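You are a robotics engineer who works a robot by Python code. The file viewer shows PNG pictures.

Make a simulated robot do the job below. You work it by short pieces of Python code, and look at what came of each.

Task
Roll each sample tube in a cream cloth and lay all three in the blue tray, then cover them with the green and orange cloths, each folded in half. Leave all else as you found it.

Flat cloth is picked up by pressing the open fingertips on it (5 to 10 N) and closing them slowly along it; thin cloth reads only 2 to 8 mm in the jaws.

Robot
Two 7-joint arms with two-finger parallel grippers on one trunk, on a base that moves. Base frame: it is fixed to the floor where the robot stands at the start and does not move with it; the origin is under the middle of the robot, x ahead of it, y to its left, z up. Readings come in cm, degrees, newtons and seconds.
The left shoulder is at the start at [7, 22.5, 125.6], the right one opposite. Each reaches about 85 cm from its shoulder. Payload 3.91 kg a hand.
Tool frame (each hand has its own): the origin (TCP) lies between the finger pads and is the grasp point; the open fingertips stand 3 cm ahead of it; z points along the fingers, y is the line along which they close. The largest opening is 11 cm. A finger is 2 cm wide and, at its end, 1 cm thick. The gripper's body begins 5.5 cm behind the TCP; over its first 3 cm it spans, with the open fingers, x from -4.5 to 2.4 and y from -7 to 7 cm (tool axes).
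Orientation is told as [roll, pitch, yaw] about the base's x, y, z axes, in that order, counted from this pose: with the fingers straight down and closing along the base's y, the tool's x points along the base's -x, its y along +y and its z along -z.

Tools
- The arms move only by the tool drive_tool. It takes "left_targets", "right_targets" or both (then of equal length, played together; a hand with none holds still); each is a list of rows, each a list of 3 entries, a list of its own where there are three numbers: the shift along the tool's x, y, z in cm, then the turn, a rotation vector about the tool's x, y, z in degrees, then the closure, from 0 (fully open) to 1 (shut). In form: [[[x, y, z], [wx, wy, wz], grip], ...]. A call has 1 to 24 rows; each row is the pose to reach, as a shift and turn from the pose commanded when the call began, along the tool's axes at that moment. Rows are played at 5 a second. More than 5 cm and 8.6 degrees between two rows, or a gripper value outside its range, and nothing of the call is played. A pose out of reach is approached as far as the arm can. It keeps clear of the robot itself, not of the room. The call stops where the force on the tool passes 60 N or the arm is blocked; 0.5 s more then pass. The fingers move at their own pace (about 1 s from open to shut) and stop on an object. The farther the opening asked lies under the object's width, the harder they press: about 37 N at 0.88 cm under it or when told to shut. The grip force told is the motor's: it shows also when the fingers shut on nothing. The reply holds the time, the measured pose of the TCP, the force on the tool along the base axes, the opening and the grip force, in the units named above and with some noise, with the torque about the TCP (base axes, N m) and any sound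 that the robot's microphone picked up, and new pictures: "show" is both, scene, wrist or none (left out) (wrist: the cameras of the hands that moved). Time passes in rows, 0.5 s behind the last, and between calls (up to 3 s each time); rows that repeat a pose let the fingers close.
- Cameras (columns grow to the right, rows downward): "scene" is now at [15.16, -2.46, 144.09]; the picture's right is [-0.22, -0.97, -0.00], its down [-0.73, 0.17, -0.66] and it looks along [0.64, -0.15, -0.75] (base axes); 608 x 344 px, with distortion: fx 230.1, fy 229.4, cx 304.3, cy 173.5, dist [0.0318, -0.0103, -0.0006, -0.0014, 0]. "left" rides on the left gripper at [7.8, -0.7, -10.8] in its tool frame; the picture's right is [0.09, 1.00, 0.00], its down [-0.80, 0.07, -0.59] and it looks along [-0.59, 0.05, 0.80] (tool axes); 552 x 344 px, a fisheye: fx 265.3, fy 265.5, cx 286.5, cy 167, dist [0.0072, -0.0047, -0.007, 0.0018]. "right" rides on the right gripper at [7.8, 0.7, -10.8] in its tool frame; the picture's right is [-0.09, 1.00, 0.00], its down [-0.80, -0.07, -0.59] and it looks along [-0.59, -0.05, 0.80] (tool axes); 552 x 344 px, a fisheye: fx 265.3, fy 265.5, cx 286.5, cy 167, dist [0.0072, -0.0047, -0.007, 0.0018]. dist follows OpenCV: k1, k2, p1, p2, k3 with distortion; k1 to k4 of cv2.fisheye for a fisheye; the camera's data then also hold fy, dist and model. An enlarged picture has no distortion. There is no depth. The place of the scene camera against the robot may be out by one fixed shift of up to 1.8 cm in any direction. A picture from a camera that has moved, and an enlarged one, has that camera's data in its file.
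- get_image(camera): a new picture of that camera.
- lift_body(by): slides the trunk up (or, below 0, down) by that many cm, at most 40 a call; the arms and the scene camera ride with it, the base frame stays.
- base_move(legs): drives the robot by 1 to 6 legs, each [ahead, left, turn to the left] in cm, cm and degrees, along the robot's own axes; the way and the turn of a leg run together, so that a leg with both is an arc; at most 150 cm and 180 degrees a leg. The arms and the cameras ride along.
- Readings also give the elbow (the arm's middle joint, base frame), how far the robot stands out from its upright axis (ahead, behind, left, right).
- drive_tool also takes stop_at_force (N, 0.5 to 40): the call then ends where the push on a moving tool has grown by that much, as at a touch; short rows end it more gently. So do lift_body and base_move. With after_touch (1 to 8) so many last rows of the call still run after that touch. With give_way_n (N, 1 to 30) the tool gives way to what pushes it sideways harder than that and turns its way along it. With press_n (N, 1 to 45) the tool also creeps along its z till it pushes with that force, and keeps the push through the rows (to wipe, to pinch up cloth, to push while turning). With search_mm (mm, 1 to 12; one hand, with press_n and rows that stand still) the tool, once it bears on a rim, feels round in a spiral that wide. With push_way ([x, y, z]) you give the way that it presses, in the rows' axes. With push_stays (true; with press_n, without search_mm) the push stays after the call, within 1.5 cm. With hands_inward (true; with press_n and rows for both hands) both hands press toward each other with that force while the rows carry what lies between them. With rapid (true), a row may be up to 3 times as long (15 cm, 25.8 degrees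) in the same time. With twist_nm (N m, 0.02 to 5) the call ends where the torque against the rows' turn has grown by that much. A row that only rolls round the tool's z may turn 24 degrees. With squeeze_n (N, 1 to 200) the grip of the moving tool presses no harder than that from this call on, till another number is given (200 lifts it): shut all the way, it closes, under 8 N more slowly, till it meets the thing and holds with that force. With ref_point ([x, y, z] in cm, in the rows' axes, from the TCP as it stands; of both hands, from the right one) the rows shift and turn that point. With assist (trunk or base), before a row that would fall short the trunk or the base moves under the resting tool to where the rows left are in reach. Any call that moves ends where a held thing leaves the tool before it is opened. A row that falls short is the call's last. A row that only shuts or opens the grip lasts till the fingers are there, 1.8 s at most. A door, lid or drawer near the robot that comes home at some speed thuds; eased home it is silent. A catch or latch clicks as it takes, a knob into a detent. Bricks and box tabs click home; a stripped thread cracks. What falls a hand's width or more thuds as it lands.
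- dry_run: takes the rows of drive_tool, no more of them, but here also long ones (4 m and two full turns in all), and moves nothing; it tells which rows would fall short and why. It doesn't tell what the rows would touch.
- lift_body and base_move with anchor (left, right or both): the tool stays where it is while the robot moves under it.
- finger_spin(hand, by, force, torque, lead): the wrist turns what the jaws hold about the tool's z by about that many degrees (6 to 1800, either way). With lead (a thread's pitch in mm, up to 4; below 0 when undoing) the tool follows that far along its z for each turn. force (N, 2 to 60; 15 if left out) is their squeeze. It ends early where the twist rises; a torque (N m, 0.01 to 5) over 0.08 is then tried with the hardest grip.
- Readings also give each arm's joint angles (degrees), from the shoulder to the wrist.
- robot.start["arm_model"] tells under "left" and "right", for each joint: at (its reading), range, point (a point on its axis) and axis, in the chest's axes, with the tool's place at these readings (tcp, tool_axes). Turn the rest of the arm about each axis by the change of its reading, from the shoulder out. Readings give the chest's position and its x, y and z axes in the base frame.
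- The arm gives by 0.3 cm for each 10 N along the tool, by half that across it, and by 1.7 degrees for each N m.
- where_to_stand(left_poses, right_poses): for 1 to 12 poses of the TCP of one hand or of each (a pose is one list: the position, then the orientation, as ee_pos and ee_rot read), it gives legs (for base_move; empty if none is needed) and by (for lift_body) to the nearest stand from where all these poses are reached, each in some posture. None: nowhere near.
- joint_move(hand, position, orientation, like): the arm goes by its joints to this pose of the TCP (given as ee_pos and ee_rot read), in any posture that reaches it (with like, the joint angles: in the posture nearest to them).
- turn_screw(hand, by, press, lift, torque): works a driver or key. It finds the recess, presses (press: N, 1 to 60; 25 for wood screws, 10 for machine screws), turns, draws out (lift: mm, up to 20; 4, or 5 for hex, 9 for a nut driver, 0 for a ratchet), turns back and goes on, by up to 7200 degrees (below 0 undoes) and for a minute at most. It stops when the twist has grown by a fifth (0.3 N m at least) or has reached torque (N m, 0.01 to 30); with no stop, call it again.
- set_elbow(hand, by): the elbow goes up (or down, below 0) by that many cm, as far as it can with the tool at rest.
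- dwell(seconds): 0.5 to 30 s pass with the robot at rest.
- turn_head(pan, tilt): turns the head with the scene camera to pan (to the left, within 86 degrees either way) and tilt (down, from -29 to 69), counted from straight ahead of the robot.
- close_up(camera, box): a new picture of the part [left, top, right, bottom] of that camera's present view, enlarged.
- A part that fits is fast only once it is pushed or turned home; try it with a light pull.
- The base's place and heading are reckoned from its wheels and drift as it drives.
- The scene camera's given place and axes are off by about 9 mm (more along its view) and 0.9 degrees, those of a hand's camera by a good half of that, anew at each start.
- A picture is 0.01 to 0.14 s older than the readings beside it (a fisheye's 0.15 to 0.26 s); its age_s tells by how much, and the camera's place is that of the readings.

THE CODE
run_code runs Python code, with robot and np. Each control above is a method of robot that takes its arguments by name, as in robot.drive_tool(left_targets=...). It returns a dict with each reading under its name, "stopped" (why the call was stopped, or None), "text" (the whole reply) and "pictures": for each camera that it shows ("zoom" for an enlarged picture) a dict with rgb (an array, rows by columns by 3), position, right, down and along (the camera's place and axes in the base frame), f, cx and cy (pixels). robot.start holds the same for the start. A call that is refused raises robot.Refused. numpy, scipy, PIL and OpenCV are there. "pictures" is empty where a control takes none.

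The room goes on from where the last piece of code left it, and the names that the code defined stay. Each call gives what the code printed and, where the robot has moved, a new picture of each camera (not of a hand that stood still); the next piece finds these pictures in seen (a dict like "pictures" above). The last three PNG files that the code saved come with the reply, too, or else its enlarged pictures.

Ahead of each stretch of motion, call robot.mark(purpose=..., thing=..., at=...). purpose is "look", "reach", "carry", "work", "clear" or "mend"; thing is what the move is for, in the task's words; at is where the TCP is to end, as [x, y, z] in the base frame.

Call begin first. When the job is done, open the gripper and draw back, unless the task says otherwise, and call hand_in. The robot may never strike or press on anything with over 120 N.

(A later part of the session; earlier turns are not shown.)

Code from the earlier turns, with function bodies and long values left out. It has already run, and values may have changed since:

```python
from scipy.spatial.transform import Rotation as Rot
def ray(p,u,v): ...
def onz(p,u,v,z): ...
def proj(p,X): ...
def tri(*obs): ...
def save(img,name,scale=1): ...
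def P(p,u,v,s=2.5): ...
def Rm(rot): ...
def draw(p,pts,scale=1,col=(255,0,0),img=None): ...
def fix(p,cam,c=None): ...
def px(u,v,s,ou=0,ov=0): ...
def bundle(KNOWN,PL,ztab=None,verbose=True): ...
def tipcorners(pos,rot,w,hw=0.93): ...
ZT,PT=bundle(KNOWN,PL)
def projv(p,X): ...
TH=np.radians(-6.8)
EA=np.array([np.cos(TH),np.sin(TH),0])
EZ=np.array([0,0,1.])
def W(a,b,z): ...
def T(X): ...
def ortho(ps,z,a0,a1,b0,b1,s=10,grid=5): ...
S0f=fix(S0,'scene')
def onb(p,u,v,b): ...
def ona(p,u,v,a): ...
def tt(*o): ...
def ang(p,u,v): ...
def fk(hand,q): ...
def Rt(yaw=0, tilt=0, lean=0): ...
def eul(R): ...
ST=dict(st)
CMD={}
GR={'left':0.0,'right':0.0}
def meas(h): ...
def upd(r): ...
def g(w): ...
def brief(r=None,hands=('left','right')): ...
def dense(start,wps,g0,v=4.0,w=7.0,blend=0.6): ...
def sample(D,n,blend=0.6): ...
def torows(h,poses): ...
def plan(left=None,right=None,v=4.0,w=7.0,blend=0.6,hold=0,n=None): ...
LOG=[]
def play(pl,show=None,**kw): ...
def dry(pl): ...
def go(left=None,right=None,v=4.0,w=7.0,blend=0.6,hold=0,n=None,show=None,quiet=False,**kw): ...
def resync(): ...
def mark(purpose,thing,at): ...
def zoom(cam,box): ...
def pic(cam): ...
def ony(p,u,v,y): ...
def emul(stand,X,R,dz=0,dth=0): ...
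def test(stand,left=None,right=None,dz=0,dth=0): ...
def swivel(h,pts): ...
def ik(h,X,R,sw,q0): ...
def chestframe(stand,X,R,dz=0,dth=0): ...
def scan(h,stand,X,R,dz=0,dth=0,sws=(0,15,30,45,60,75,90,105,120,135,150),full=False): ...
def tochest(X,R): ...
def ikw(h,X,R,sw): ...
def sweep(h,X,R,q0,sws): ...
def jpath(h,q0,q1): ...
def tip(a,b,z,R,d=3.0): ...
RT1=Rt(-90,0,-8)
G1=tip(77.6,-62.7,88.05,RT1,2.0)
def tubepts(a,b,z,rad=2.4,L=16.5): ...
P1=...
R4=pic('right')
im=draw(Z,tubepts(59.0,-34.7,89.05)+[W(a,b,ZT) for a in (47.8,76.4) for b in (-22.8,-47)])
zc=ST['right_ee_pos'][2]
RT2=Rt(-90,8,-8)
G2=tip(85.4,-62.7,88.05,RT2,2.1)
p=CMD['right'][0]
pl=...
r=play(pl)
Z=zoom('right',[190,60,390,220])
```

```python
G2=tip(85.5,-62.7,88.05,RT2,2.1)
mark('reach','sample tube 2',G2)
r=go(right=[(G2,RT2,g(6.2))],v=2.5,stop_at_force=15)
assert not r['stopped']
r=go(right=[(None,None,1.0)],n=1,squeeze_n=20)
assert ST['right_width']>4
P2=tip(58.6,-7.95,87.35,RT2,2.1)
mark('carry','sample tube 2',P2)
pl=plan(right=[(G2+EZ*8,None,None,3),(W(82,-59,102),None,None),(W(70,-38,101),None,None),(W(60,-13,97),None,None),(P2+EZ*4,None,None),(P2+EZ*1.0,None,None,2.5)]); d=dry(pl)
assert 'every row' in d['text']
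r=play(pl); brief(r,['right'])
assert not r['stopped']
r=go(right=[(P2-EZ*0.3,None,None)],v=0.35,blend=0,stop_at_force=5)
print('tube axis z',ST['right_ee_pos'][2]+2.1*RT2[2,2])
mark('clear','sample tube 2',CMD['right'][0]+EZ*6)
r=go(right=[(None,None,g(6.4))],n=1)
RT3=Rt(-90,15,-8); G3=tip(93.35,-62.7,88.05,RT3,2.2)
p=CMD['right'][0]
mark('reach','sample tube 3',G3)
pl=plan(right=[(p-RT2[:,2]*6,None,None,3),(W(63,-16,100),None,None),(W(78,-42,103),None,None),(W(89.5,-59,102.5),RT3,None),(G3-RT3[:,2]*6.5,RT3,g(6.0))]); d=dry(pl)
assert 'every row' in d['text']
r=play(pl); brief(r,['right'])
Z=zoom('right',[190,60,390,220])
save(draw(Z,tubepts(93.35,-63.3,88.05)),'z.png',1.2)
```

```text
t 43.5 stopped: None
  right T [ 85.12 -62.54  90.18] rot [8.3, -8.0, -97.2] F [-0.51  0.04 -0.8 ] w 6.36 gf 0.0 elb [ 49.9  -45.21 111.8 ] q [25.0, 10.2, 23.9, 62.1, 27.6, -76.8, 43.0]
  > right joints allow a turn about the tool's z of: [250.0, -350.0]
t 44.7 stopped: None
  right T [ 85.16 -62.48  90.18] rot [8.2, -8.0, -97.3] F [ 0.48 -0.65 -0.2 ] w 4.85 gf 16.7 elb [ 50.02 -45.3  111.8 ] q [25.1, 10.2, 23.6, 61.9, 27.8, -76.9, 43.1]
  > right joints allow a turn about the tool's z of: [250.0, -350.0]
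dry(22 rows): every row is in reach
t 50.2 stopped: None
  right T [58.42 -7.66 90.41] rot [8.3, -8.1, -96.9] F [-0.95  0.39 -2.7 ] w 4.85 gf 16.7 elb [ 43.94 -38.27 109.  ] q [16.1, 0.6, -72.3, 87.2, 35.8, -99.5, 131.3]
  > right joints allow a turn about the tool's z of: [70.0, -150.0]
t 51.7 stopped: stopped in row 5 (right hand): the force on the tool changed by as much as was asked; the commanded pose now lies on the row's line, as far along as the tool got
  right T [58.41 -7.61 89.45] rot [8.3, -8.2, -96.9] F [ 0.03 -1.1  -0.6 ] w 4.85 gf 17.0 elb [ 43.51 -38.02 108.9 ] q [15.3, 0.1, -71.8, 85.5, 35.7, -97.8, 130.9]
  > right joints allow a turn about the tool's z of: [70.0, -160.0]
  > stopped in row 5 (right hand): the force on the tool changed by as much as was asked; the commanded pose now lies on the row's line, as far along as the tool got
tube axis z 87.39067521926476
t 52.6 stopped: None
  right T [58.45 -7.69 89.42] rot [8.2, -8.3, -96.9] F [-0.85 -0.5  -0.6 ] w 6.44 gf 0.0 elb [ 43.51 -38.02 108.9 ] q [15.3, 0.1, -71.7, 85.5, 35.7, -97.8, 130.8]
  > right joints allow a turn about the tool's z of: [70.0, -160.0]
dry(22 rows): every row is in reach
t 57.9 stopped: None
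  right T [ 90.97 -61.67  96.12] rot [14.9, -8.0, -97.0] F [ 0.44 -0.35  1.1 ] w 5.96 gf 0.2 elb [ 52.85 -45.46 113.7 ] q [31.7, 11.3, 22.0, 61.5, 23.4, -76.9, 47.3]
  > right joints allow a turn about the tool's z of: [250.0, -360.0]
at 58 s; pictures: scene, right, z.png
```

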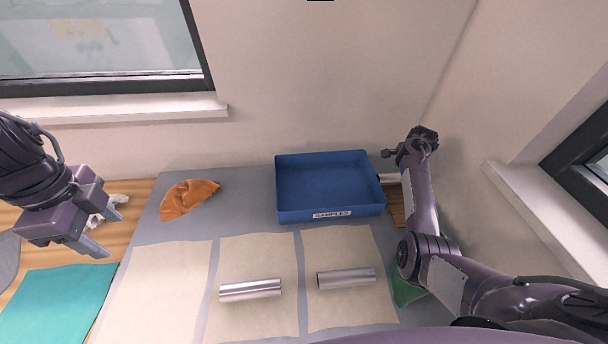

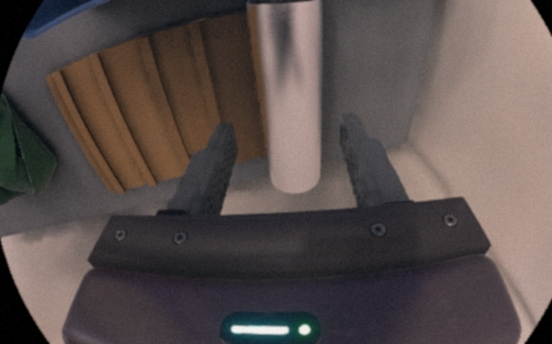

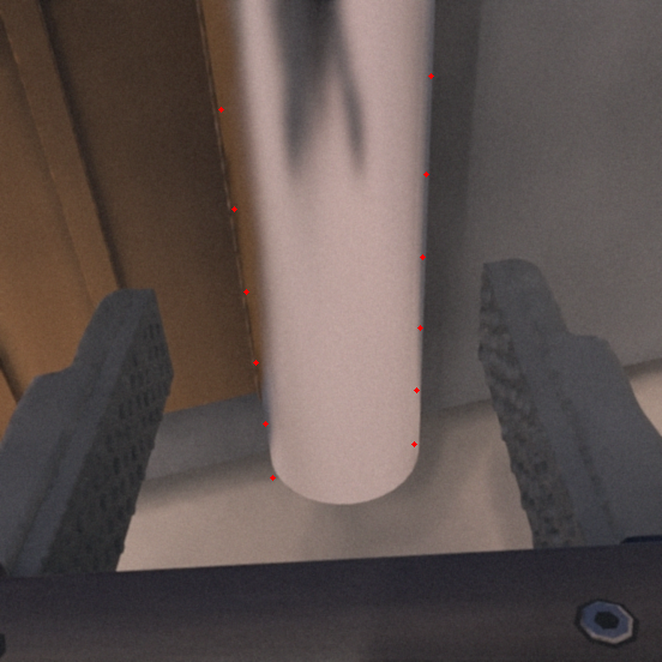

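```python
print('legs',T(onz(*P(S0f,603,775),0)),T(onz(*P(S0f,565,780),0)),T(onz(*P(S0f,1040,720),0)))
for S in [(17,17.5),(12,17.5)]:
  for tl in (0,-15):
    test(S,right=[(W(62,-5,102),Rt(0,10,0)),(W(58.3,17.5,96),Rt(90,5,8)),(W(58.3,17.5,89.4),Rt(90,5,8)),(W(55,13,97),Rt(90,0,0)),(W(50,10.5,88),Rt(90)),(W(56,10.5,95),Rt(90)),(W(64,10.5,93),Rt(90,tl)),(W(64,10.5,90),Rt(90,tl)),(W(76,12,93),Rt(90))],
       left=[(W(58,45,112),Rt(-90)),(W(58,45,112),Rt(-90)),(W(58,45,112),Rt(-90)),(W(52,30,97),Rt(-90)),(W(50,25,88),Rt(-90)),(W(56,25,95),Rt(-90)),(W(64,25,93),Rt(-90,tl)),(W(64,25,90),Rt(-90,tl)),(W(76,24,93),Rt(-90))])
  test(S,left=[(W(58,25,100),Rt(-90)),(W(60,18,99),Rt(-170,20)),(W(60,18,93),Rt(180,60)),(W(68,18,91),Rt(180,60)),(W(66,18,94),Rt(180,60)),(W(77,18,91),Rt(180,60))])
```

```text
legs [44.15 29.    0.  ] [44.07 37.05  0.  ] [ 45.53 -70.86   0.  ]
(17, 17.5) 0 right hand would fall short: row 2 (row 2: joint 5, 7 at its end (1 is at the shoulder); short by 21.2 cm and 243.0 degrees; another posture of the arm reaches the last pose; with assist the robot looks for a place from which the rows are in reach)
(17, 17.5) 0 right hand would fall short: row 2 (row 2: joint 5, 7 at its end (1 is at the shoulder); short by 21.2 cm and 243.0 degrees; another posture of the arm reaches the last pose; with assist the robot looks for a place from which the rows are in reach)
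(17, 17.5) 0 every row is in reach
(12, 17.5) 0 left hand would fall short: row 9 (row 9: the arm would meet the other arm; short by 3.2 cm and 0.0 degrees; another posture of the arm reaches the last pose; with assist the robot looks for a place from which the rows are in reach)
right hand would fall short: row 2, 9 (row 2: joint 5, 7 at its end (1 is at the shoulder); short by 20.6 cm and 237.0 degrees; another posture of the arm reaches the last pose; with assist the robot looks for a place from which the rows are in reach)
(12, 17.5) 0 left hand would fall short: row 9 (row 9: the arm would meet the other arm; short by 9.4 cm and 11.0 degrees; another posture of the arm reaches the last pose; with assist the robot looks for a place from which the rows are in reach)
right hand would fall short: row 2, 9 (row 2: joint 5, 7 at its end (1 is at the shoulder); short by 20.6 cm and 237.0 degrees; another posture of the arm reaches the last pose; with assist the robot looks for a place from which the rows are in reach)
(12, 17.5) 0 every row is in reach
at 58 s; pictures: scene
```

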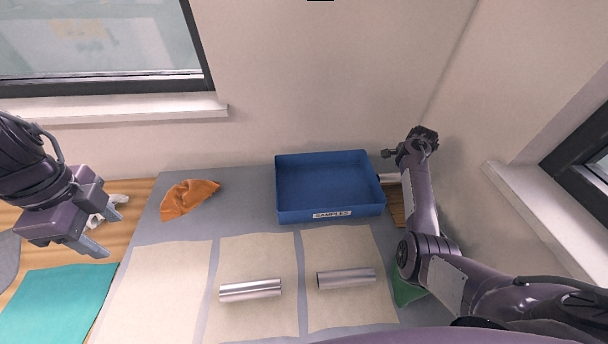

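```python
def torows(h,poses):
    p0,R0_=CMD[h]; out=[]; prev=np.zeros(3)
    for p,R,gr in poses:
        rv=np.degrees(Rot.from_matrix(R0_.T@R).as_rotvec()); n=np.linalg.norm(rv)
        if n>90:
            alt=rv*(1-360/n)
            if np.linalg.norm(alt-prev)<np.linalg.norm(rv-prev): rv=alt
        prev=rv
        out.append([[round(float(x),3) for x in R0_.T@(p-p0)],[round(float(x),3) for x in rv],round(float(np.clip(gr,0,1)),4)])
    return out
def base_to(a,b,dth=0,**kw):
    x,y,hd=ST['robot x, y, heading']; goal=W(a,b,0); h=np.radians(hd)
    d=np.array([[np.cos(h),np.sin(h)],[-np.sin(h),np.cos(h)]])@(goal[:2]-np.array([x,y]))
    turn=np.degrees(TH)+dth-hd; t=np.radians(turn)
    if abs(t)>1e-3:   # arc: the way is along the robot's own, turning axes
        M=np.array([[np.sin(t),-(1-np.cos(t))],[1-np.cos(t),np.sin(t)]])/t; d=np.linalg.solve(M,d)
    r=robot.base_move(legs=[[float(d[0]),float(d[1]),float(turn)]],**kw); upd(r); resync(); brief(r)
    x,y,hd=ST['robot x, y, heading']; print('base',T([x,y,0]),hd-np.degrees(TH)); return r
mark('reach','sample tube 3',G3)
r=go(right=[(G3,RT3,g(6.0))],v=2.5,stop_at_force=15)
assert not r['stopped']
r=go(right=[(None,None,1.0)],n=1,squeeze_n=20)
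assert ST['right_width']>4
SA_=(15,13); RP3=Rt(90,4,8); P3=tip(58.3,17.3,87.35,RP3,2.2)
Xe,Re=emul(SA_,P3+EZ*8,RP3)
mark('carry','sample tube 3',P3)
pl=plan(right=[(G3+EZ*8-EA*1,None,None,3),(W(88,-57,104),Rt(-80,15,-6),None),(W(80,-42,104),Rt(-20,12,0),None),(W(73,-26,102),Rt(40,8,4),None),(Xe,Re,None)],w=7.5); d=dry(pl)
assert 'every row' in d['text']
r=play(pl); brief(r,['right'])
assert not r['stopped']
r=base_to(*SA_)
```

```text
t 61.0 stopped: None
  right T [ 92.67 -62.63  89.88] rot [14.8, -8.1, -97.0] F [-1.24 -0.55 -0.3 ] w 5.96 gf 0.1 elb [ 55.33 -45.97 115.9 ] q [38.2, 12.8, 25.9, 41.8, 18.2, -63.0, 49.3]
  > right joints allow a turn about the tool's z of: [240.0, -360.0]
t 62.3 stopped: None
  right T [ 92.71 -62.59  89.93] rot [14.9, -7.5, -97.2] F [0.58 0.17 0.9 ] w 4.88 gf 18.8 elb [ 55.43 -45.96 116.  ] q [38.5, 12.8, 26.4, 41.6, 18.0, -63.2, 49.4]
  > right joints allow a turn about the tool's z of: [240.0, -360.0]
dry(31 rows): every row is in reach
t 72.2 stopped: None
  right T [ 68.22 -10.01  97.5 ] rot [-4.2, -8.0, 90.2] F [-0.01  0.1  -3.1 ] w 4.85 gf 17.3 elb [ 64.68 -41.63 131.4 ] q [78.6, 11.8, -102.6, 89.6, -65.9, -13.4, 75.5]
  > right joints allow a turn about the tool's z of: [110.0, -280.0]
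t 74.8 stopped: None
  left T [ 55.4   38.97 120.05] rot [-0.1, -0.1, -97.3] F [0.87 1.11 1.8 ] w 6.1 gf 0.1 elb [ 33.8   58.61 152.1 ] q [146.8, 55.2, -139.2, 124.1, -74.5, 24.4, 58.9]
  right T [58.62 16.07 97.48] rot [-4.0, -8.3, 83.0] F [ 0.4   0.85 -3.3 ] w 4.85 gf 17.1 elb [ 51.01 -14.76 131.3 ] q [78.6, 12.2, -102.5, 89.7, -65.7, -13.2, 75.3]
base [15.13 12.32  0.  ] -0.7000000000000002
at 75 s; pictures: scene, right, left
```

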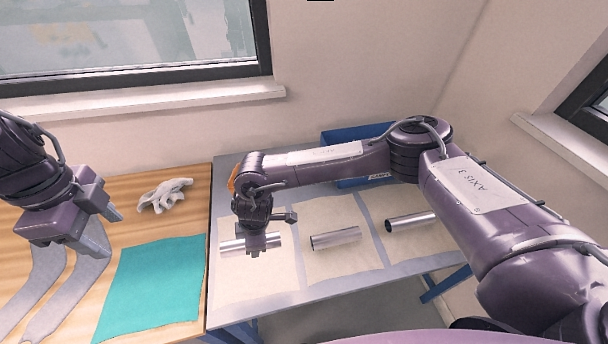

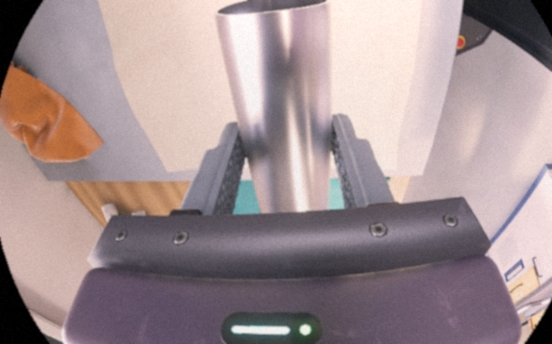

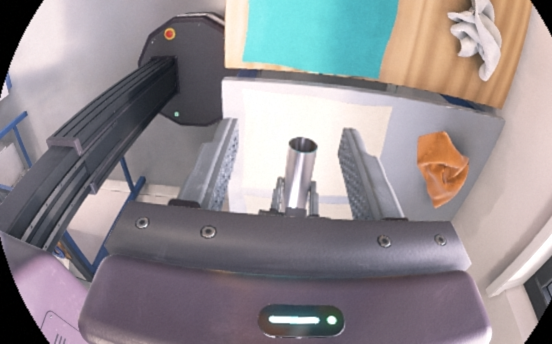

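```python
S3=pic('scene');L3=pic('left');R3=pic('right')
Za=zoom('scene',[195,190,400,325]); Zl=zoom('left',[200,60,420,200])
save(np.hstack([ortho([S3,Za],ZT,40,85,-50,36,s=11),ortho([L3,Zl],ZT,40,85,0,36,s=11)]),'o.png')
save(ortho([R3],ZT,40,85,0,36,s=14),'o2.png')
```

```text
at 75 s; pictures: o.png, o2.png
```

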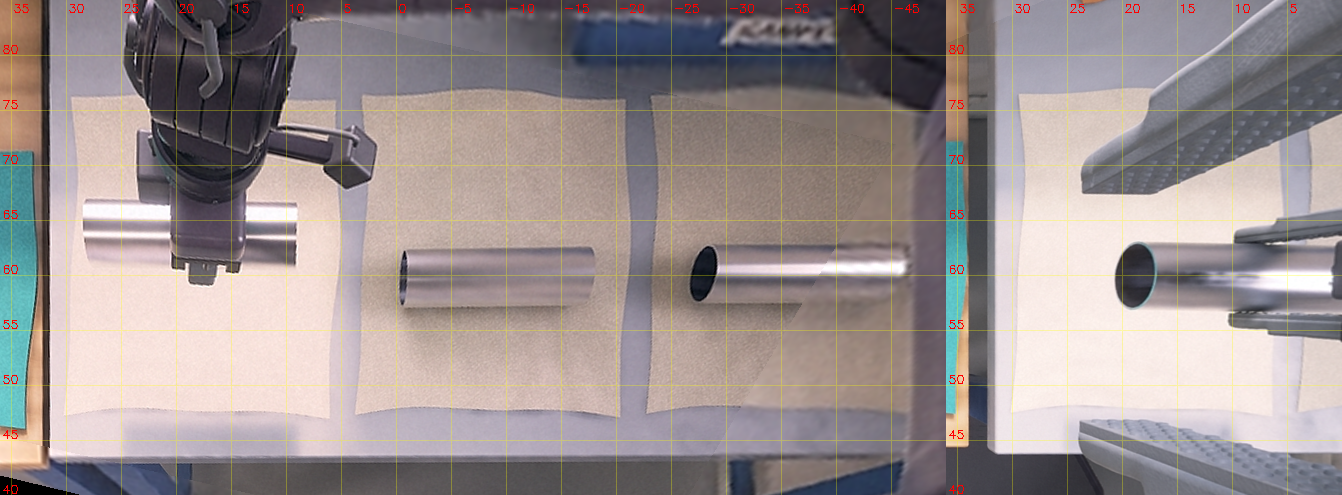

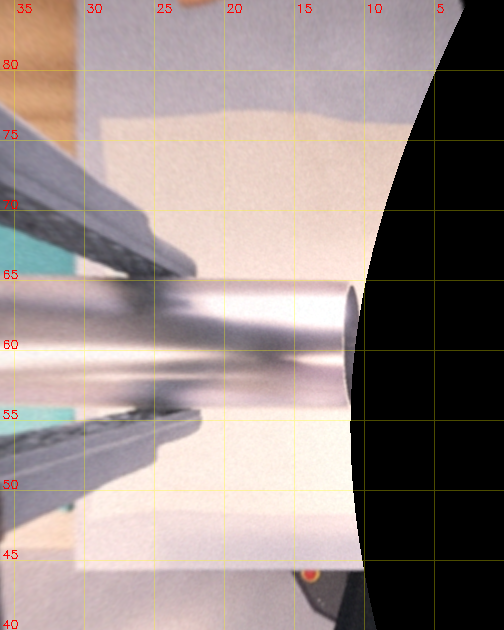

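```python
P3=tip(58.5,16.9,87.35,RP3,2.2)
mark('carry','sample tube 3',P3)
r=go(right=[(P3+EZ*4,RP3,None),(P3+EZ*0.9,RP3,None,2.0)],v=3)
r=go(right=[(P3-EZ*0.3,None,None)],v=0.35,blend=0,stop_at_force=5)
print('tube axis z',ST['right_ee_pos'][2]+2.2*RP3[2,2])
mark('clear','sample tube 3',CMD['right'][0]+EZ*6)
r=go(right=[(None,None,g(6.4))],n=1)
p=CMD['right'][0]
RLv=Rt(-90); RRv=Rt(90)
bc=17.9; hb=7.3; ap=51.0
mark('reach','near edge of the cream cloth',W(ap,bc,88))
pl=plan(right=[(p-RP3[:,2]*5,None,None,3),(W(53,bc-hb+0.5,95),RRv,g(4.2)),(W(ap,bc-hb,90.5),RRv,g(4.2),2.5)],
        left=[(W(52,34,106),Rt(-90),g(5)),(W(ap,bc+hb+1,96),RLv,g(4.2)),(W(ap,bc+hb,90.5),RLv,g(4.2),2.5)]); d=dry(pl)
assert 'every row' in d['text']
r=play(pl); brief(r)
S3=pic('scene');L3=pic('left');R3=pic('right')
save(np.hstack([ortho([L3],ZT,40,80,0,36,s=16),ortho([R3],ZT,40,80,0,36,s=16)]),'o.png')
```

```text
t 76.0 stopped: None
  right T [58.28 16.82 90.43] rot [-4.1, -8.1, 83.0] F [ 0.23 -1.08 -3.2 ] w 4.85 gf 17.3 elb [ 50.2  -13.06 127.6 ] q [71.4, 8.8, -106.9, 80.7, -58.0, -16.3, 69.0]
  > right joints allow a turn about the tool's z of: [230.0, -270.0]
t 77.3 stopped: None
  right T [58.25 16.87 89.33] rot [-4.1, -8.0, 83.1] F [ 0.6   0.88 -2.3 ] w 4.85 gf 17.2 elb [ 50.05 -12.66 127.  ] q [70.3, 8.2, -107.5, 79.0, -56.8, -16.5, 67.9]
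  > right joints allow a turn about the tool's z of: [230.0, -270.0]
tube axis z 87.156717183907
t 78.0 stopped: None
  right T [58.36 16.86 89.24] rot [-4.1, -8.0, 83.1] F [ 0.79 -0.71 -1.3 ] w 6.44 gf 0.0 elb [ 50.04 -12.56 127.  ] q [70.2, 8.0, -107.6, 78.5, -56.8, -16.3, 67.7]
  > right joints allow a turn about the tool's z of: [230.0, -270.0]
dry(12 rows): every row is in reach
t 81.4 stopped: None
  left T [50.9  25.46 90.47] rot [0.3, -0.2, -96.7] F [ 1.25 -1.16  2.3 ] w 4.22 gf 0.0 elb [ 48.51  49.19 133.3 ] q [82.8, 31.8, -124.7, 108.0, -54.1, -17.4, 73.0]
  right T [50.93 10.83 90.5 ] rot [-0.1, 0.0, 83.1] F [-0.12  0.19  0.1 ] w 4.14 gf 0.0 elb [ 49.82 -15.81 127.8 ] q [71.8, 14.3, -109.7, 94.9, -67.1, -19.9, 79.3]
  > left joints allow a turn about the tool's z of: [250.0, -110.0]
  > right joints allow a turn about the tool's z of: [100.0, -270.0]
at 81 s; pictures: scene, right, left, o.png
```

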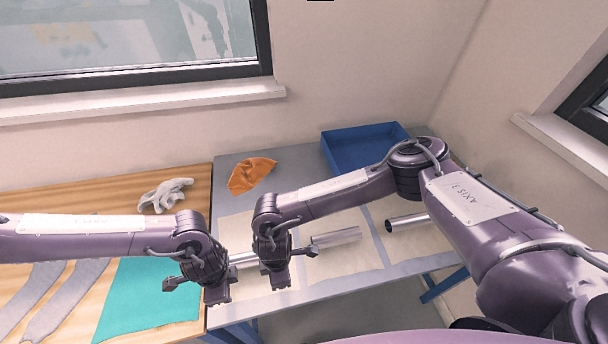

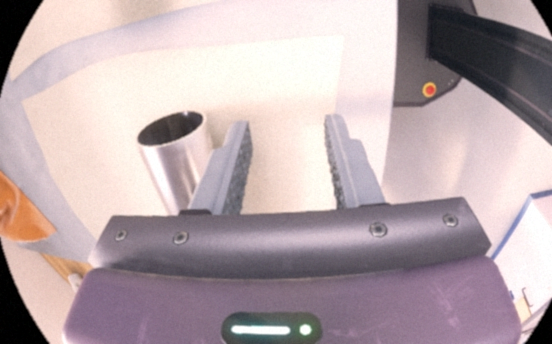

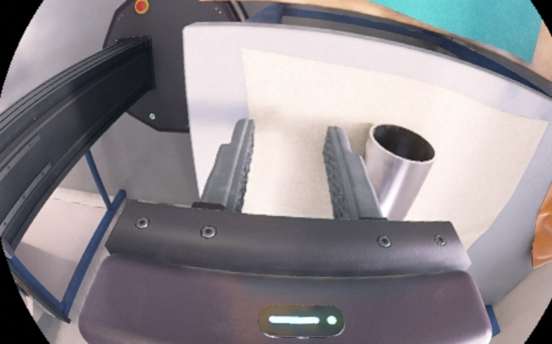

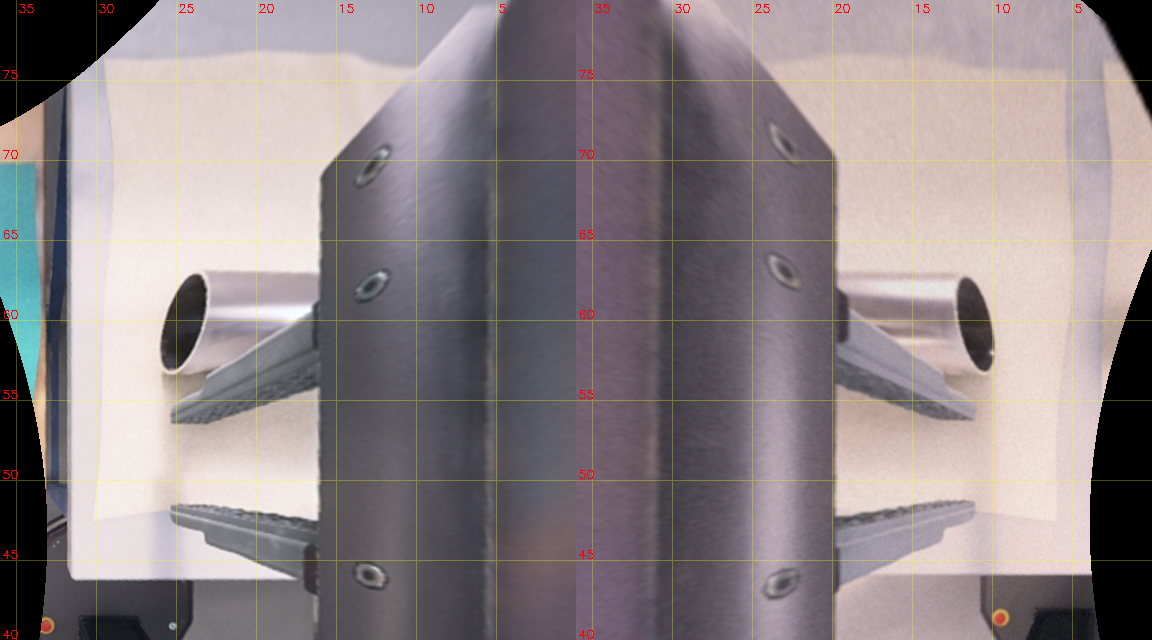

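```python
ap=51.35
r=go(left=[(W(ap,bc+hb,88.45),RLv,None)],right=[(W(ap,bc-hb,88.45),RRv,None)],v=1.0,blend=0,quiet=True)
mark('work','pinch the edge of the cream cloth',W(ap+2.1,bc,88))
def still(n,hands=('left','right')): return {h:[(CMD[h][0],CMD[h][1],GR[h])]*n for h in hands}
r=play(still(5),press_n=7); brief(r)
```

```text
t 83.6 stopped: None
  left T [51.27 25.43 88.13] rot [0.3, -0.2, -96.7] F [ 0.21 -0.08  6.  ] w 4.22 gf 0.1 elb [ 48.6  48.5 131.8] q [79.8, 30.4, -125.4, 103.5, -51.5, -17.8, 70.4]
  right T [51.31 10.8  87.95] rot [0.0, 0.0, 83.1] F [ 0.42 -0.96  6.4 ] w 4.14 gf 0.1 elb [ 49.47 -15.35 126.51] q [69.3, 13.2, -111.1, 90.1, -63.9, -20.4, 75.7]
  > left joints allow a turn about the tool's z of: [250.0, -110.0]
  > right joints allow a turn about the tool's z of: [110.0, -270.0]
at 84 s; pictures: scene, right, left
```

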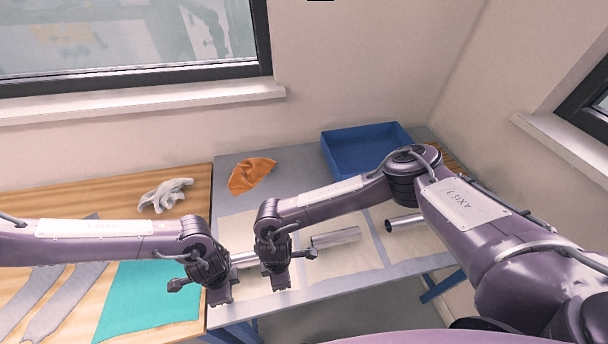

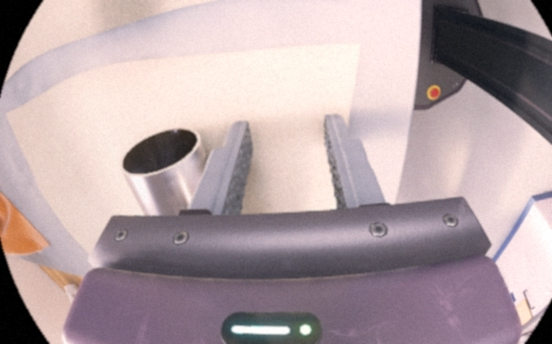

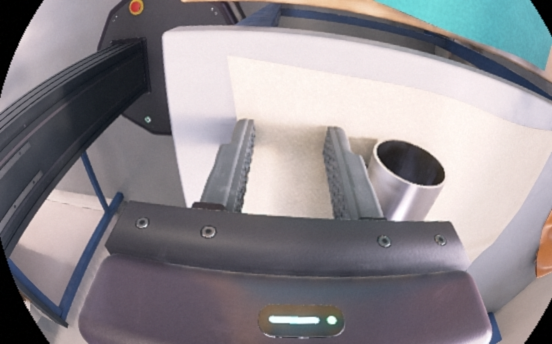

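```python
def pinch(shift,n=8,press=7,hold=2,**kw):
    """shift: dict hand -> vector to follow while closing"""
    pl={}
    for h,sv in shift.items():
        p,R=CMD[h]; g0=GR[h]; rows=[]
        for i in range(1,n+1+hold):
            rows.append((p+np.array(sv)*np.clip((i-1)/n,0,1),R,g0+(1-g0)*min(i/n,1)))
        pl[h]=rows
    r=play(pl,press_n=press,**kw); brief(r,list(shift)); return r
r=pinch({'left':EA*1.9,'right':EA*1.9},squeeze_n=200)
Zl=zoom('left',[200,30,440,220]); Zr=zoom('right',[130,30,370,220])
save(np.hstack([Zl['rgb'],Zr['rgb']]),'z.png',1.2)
```

```text
t 86.4 stopped: None
  left T [53.13 25.37 88.12] rot [0.0, 0.1, -97.0] F [-4.17 -0.5   5.4 ] w 0.78 gf 7.3 elb [ 48.87  47.92 131.9 ] q [80.0, 29.2, -124.4, 99.9, -52.3, -15.1, 68.5]
  right T [53.13 10.89 87.95] rot [0.1, -0.1, 83.1] F [-2.04 -1.45 10.3 ] w 0.18 gf 36.8 elb [ 49.62 -14.93 126.7 ] q [69.7, 12.5, -110.4, 86.5, -63.8, -18.3, 73.0]
  > left joints allow a turn about the tool's z of: [250.0, -120.0]
  > right joints allow a turn about the tool's z of: [120.0, -270.0]
at 87 s; pictures: scene, right, left, z.png
```

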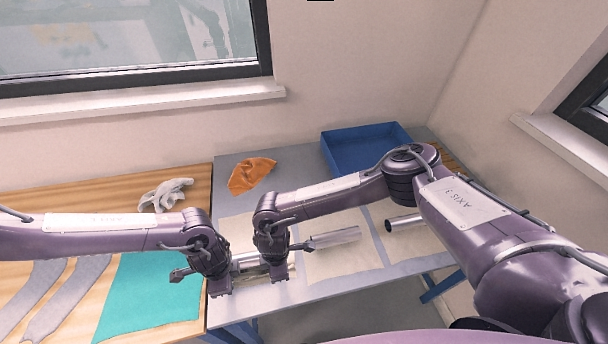

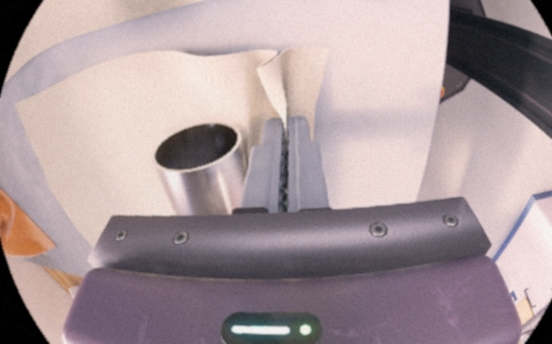

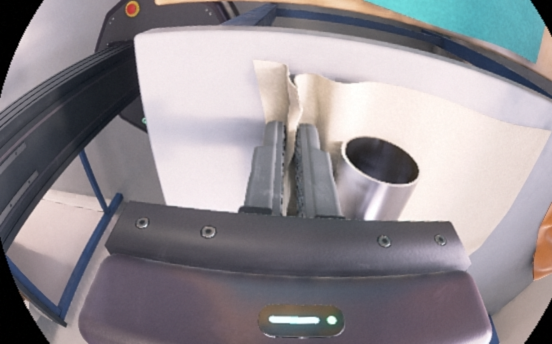

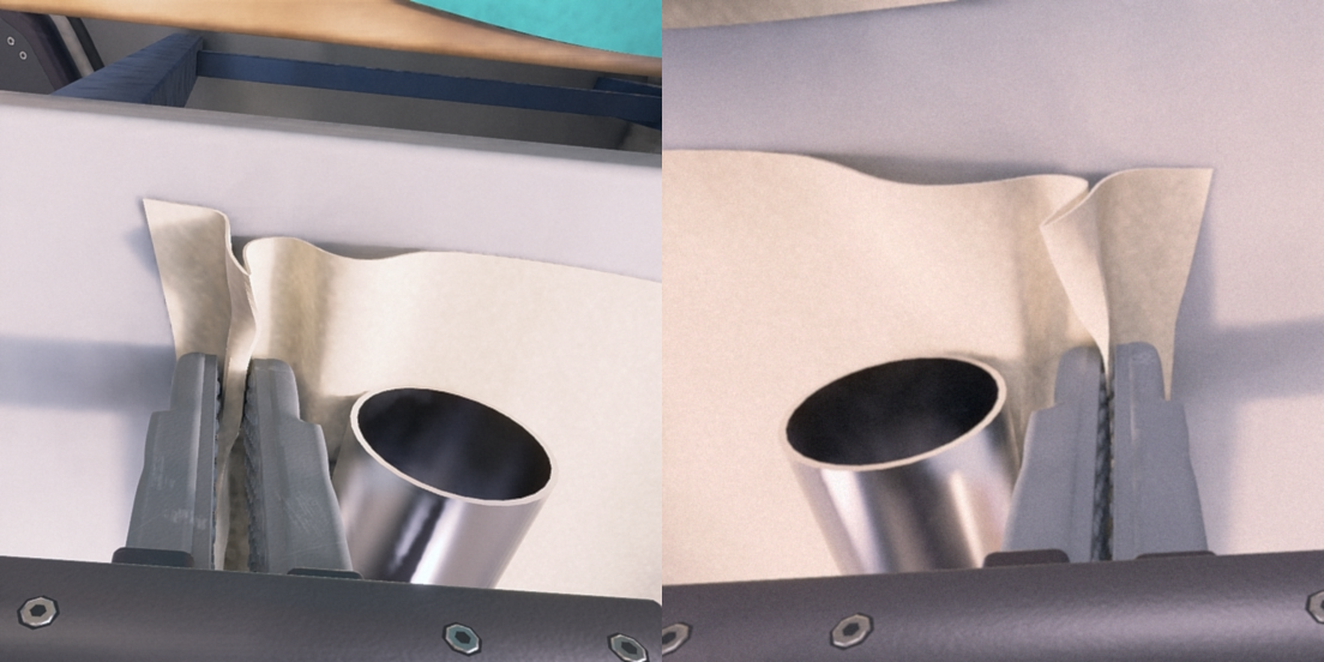

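```python
def both(pts,hb_=None,**kw):
    hb_=hb if hb_ is None else hb_
    L=[];R=[]
    for a,z,tl,w in pts:
        gr=None if w is None else g(w)
        Rl=Rt(-90,tl);Rr=Rt(90,tl)
        L.append((tip(a,bc+hb_,z,Rl),Rl,gr));R.append((tip(a,bc-hb_,z,Rr),Rr,gr))
    return plan(left=L,right=R,**kw)
mark('work','fold the cream cloth over the tube',W(62.2,bc,93.6))
pl=both([(53.3,85.9,0,0),(54.2,87.8,0,0),(55.3,89.4,0,0),(56.6,90.4,-3,0),(58.2,90.8,-7,0),(60.0,90.9,-11,0),(62.2,90.7,-15,0)],v=0.9,blend=0.5); d=dry(pl)
assert 'every row' in d['text']
r=play(pl); brief(r); resync()
def look2(name='z.png'):
    Zl=zoom('left',[180,20,440,230]); Zr=zoom('right',[140,20,400,230])
    save(np.hstack([Zl['rgb'],Zr['rgb']]),name,1.2); return Zl,Zr
Zl,Zr=look2()
```

```text
dry(17 rows): every row is in reach
t 91.2 stopped: None
  left T [63.06 25.29 93.37] rot [-14.7, -0.2, -96.4] F [-0.96 -1.22 -0.2 ] w 0.78 gf 7.4 elb [ 51.23  42.46 134.3 ] q [85.3, 18.3, -120.7, 71.9, -66.0, 17.3, 55.7]
  right T [62.97 10.58 93.26] rot [14.7, 0.3, 83.3] F [-0.31  0.06 -2.1 ] w 0.18 gf 36.9 elb [ 51.48  -8.57 131.6 ] q [79.9, 0.1, -114.5, 56.1, -72.0, 16.8, 57.3]
  > left joints allow a turn about the tool's z of: [240.0, -130.0]
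  > right joints allow a turn about the tool's z of: [120.0, -250.0]
at 91 s; pictures: scene, right, left, z.png
```

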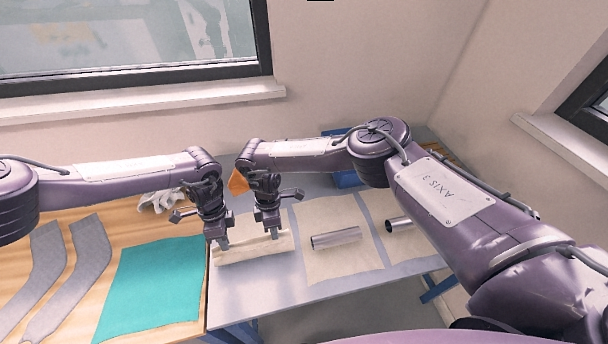

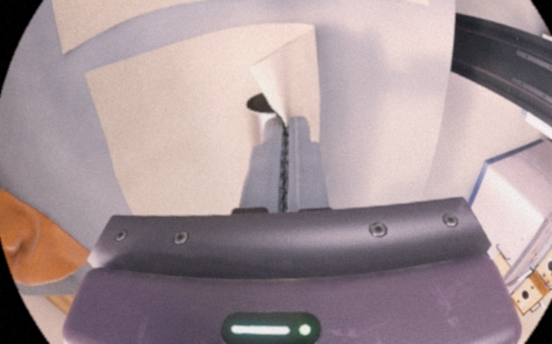

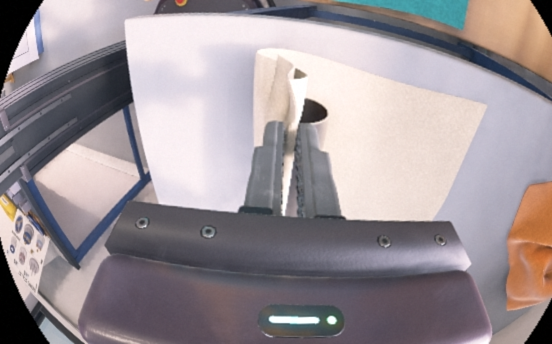

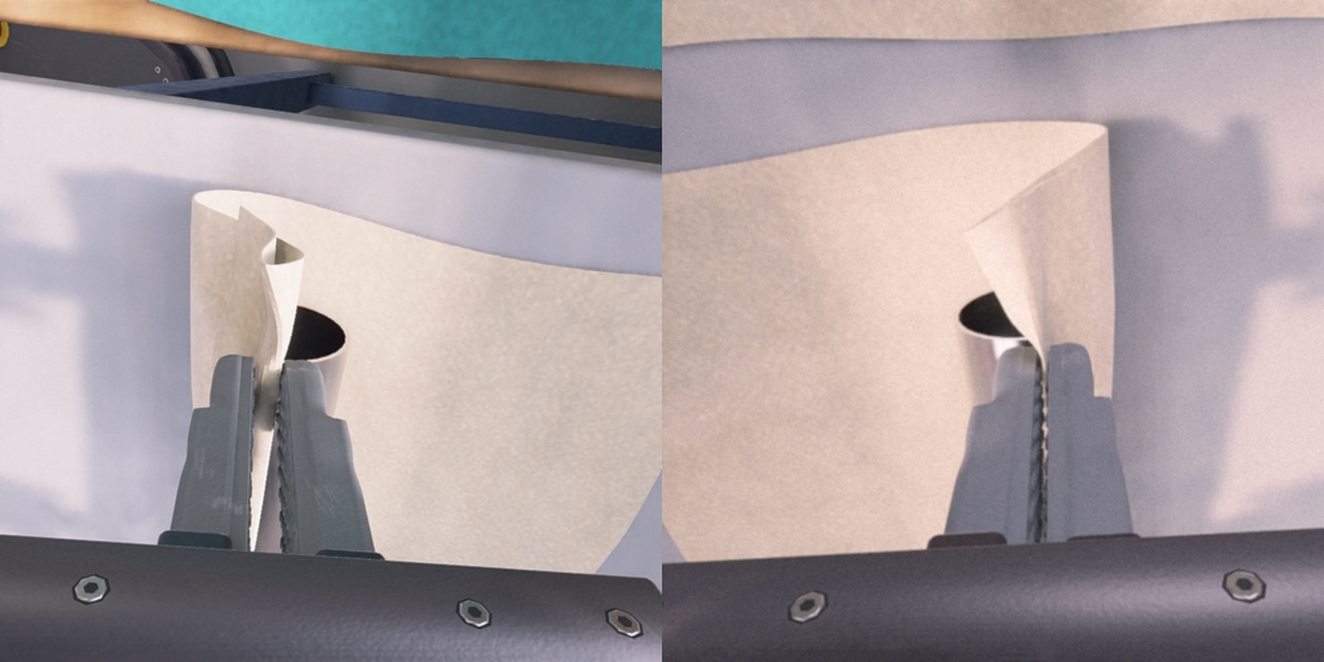

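```python
print('left far rim',T(onz(Zl,*px(345,337,1.2),87.45)),'right far rim',T(onz(Zr,*px(960,316,1.2,552),87.45)))
print('left near bulge',T(onz(Zl,*px(192,300,1.2),87.45)),'right near bulge',T(onz(Zr,*px(1114,300,1.2,552),87.45)))
Zs=zoom('scene',[200,205,310,285]); save(Zs['rgb'],'s.png',1.8)
Z2=zoom('left',[255,85,335,185]); save(Z2['rgb'],'l.png',1.3)
print(LOG[-2]); print(ST['left_width'],GR)
```

```text
left far rim [64.04 26.07 87.45] right far rim [64.2   9.56 87.45]
left near bulge [58.81 26.29 87.45] right near bulge [59.3   9.94 87.45]
clock: 86.4
left_ee_pos: [55.76, 18.9, 88.12]
left_ee_rot: [0.0, 0.1, -97.0]
left_ft_force: [-4.2, 0.0, 5.4]
left_wrist_torque: [-0.06, -0.4, -0.13]
left_width: 0.78
left_grasp_force: 7.3
left_joint angles: [80.0, 29.2, -124.4, 99.9, -52.3, -15.1, 68.5]
left_elbow: [54.2, 41.8, 131.9]
right_ee_pos: [54.05, 4.52, 87.95]
right_ee_rot: [0.1, -0.1, 83.1]
right_ft_force: [-2.2, -1.2, 10.3]
right_wrist_torque: [0.08, 0.01, -0.08]
right_width: 0.18
right_grasp_force: 36.8
right_joint angles: [69.7, 12.5, -110.4, 86.5, -63.8, -18.3, 73.0]
right_elbow: [47.5, -20.7, 126.7]
left joints allow a turn about the tool's z of: [250.0, -120.0]
right joints allow a turn about the tool's z of: [120.0, -270.0]
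trunk travel left (down, up): [-87.2, 6.8]
robot x, y, heading: [16.48, 10.49, -7.4]
stands out: [46.0, 26.0, 44.0, 34.0]
chest position: [16.94, 10.6, 137.67]
chest axes: [[0.992, -0.1261, -0.0026], [0.1261, 0.992, -0.0004], [0.0026, 0.0001, 1.0]]
head pan, tilt: [-13.0, 48.5]
0.78 {'left': 1.0, 'right': 1.0}
at 91 s; pictures: s.png, l.png
```

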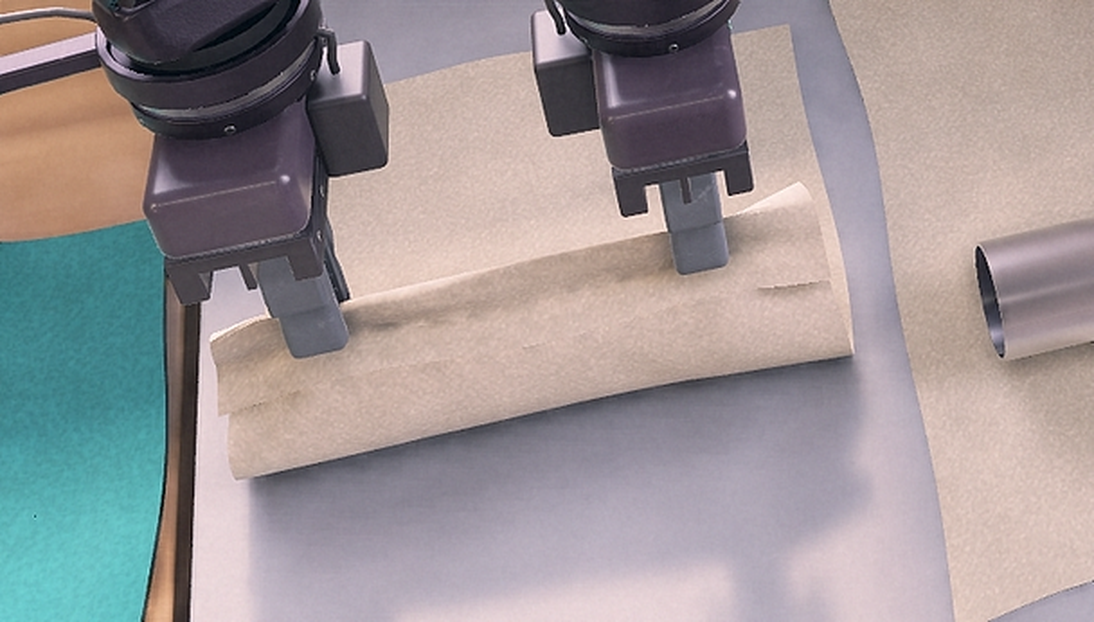

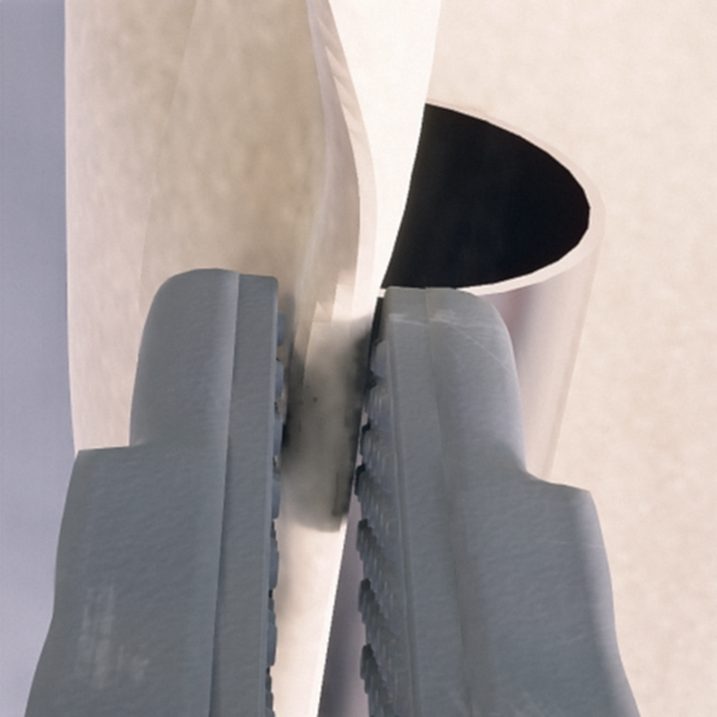

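```python
pl=both([(63.3,90.55,-21,0),(64.4,90.2,-28,0)],v=0.8,w=5,blend=0.3); d=dry(pl)
assert 'every row' in d['text']
r=play(pl)
mark('clear','cream cloth',W(66,bc,97))
r=go(left=[(None,None,g(4.0))],right=[(None,None,g(4.0))],n=1,quiet=True)
pl=both([(65.6,92.2,-24,4.0),(66.0,94.0,-15,4.5)],v=1.6,blend=0.3)
r=play(pl); brief(r)
Zl,Zr=look2(); Zs=zoom('scene',[200,205,310,285]); save(Zs['rgb'],'s.png',1.6)
```

```text
dry(5 rows): right hand would fall short: row 4, 5 (row 4: joint 3 at its end (1 is at the shoulder); short by 0.5 cm and 2.0 degrees; another posture of the arm reaches the last pose; with assist the robot looks for a place from which the rows are in reach)
Traceback (most recent call last):
  File "code39", line 3, in <module>
    assert 'every row' in d['text']
           ^^^^^^^^^^^^^^^^^^^^^^^^
AssertionError
at 91 s; pictures: scene
```

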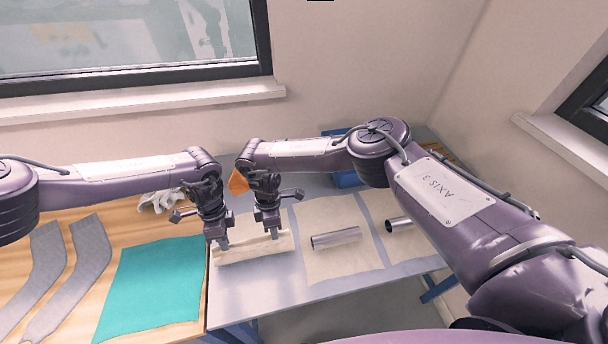

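```python
pl=both([(63.3,90.55,-17,0),(64.4,90.3,-19,0)],v=0.8,w=5,blend=0.3); d=dry(pl)
assert 'every row' in d['text']
r=play(pl)
mark('clear','cream cloth',W(66,bc,97))
r=go(left=[(None,None,g(4.0))],right=[(None,None,g(4.0))],n=1,quiet=True)
pl=both([(65.4,92.2,-15,4.0),(65.6,94.0,-8,4.5)],v=1.6,blend=0.3)
r=play(pl); brief(r)
Zl,Zr=look2(); Zs=zoom('scene',[200,205,310,285]); save(Zs['rgb'],'s.png',1.6)
```

```text
dry(5 rows): every row is in reach
t 96.9 stopped: None
  left T [65.98 25.17 96.91] rot [-8.4, -0.1, -97.0] F [-0.74 -2.2  -1.  ] w 4.48 gf 0.1 elb [ 50.97  43.84 135.5 ] q [87.2, 21.2, -114.5, 74.5, -69.4, 10.7, 54.5]
  right T [66.07 10.58 97.01] rot [8.1, -0.2, 83.2] F [-0.61  0.03 -0.9 ] w 4.48 gf 0.1 elb [ 51.94  -9.92 134.4 ] q [85.3, 2.8, -113.4, 61.6, -70.6, 13.7, 60.1]
  > left joints allow a turn about the tool's z of: [240.0, -120.0]
  > right joints allow a turn about the tool's z of: [120.0, -250.0]
at 97 s; pictures: scene, right, left, z.png, s.png
```

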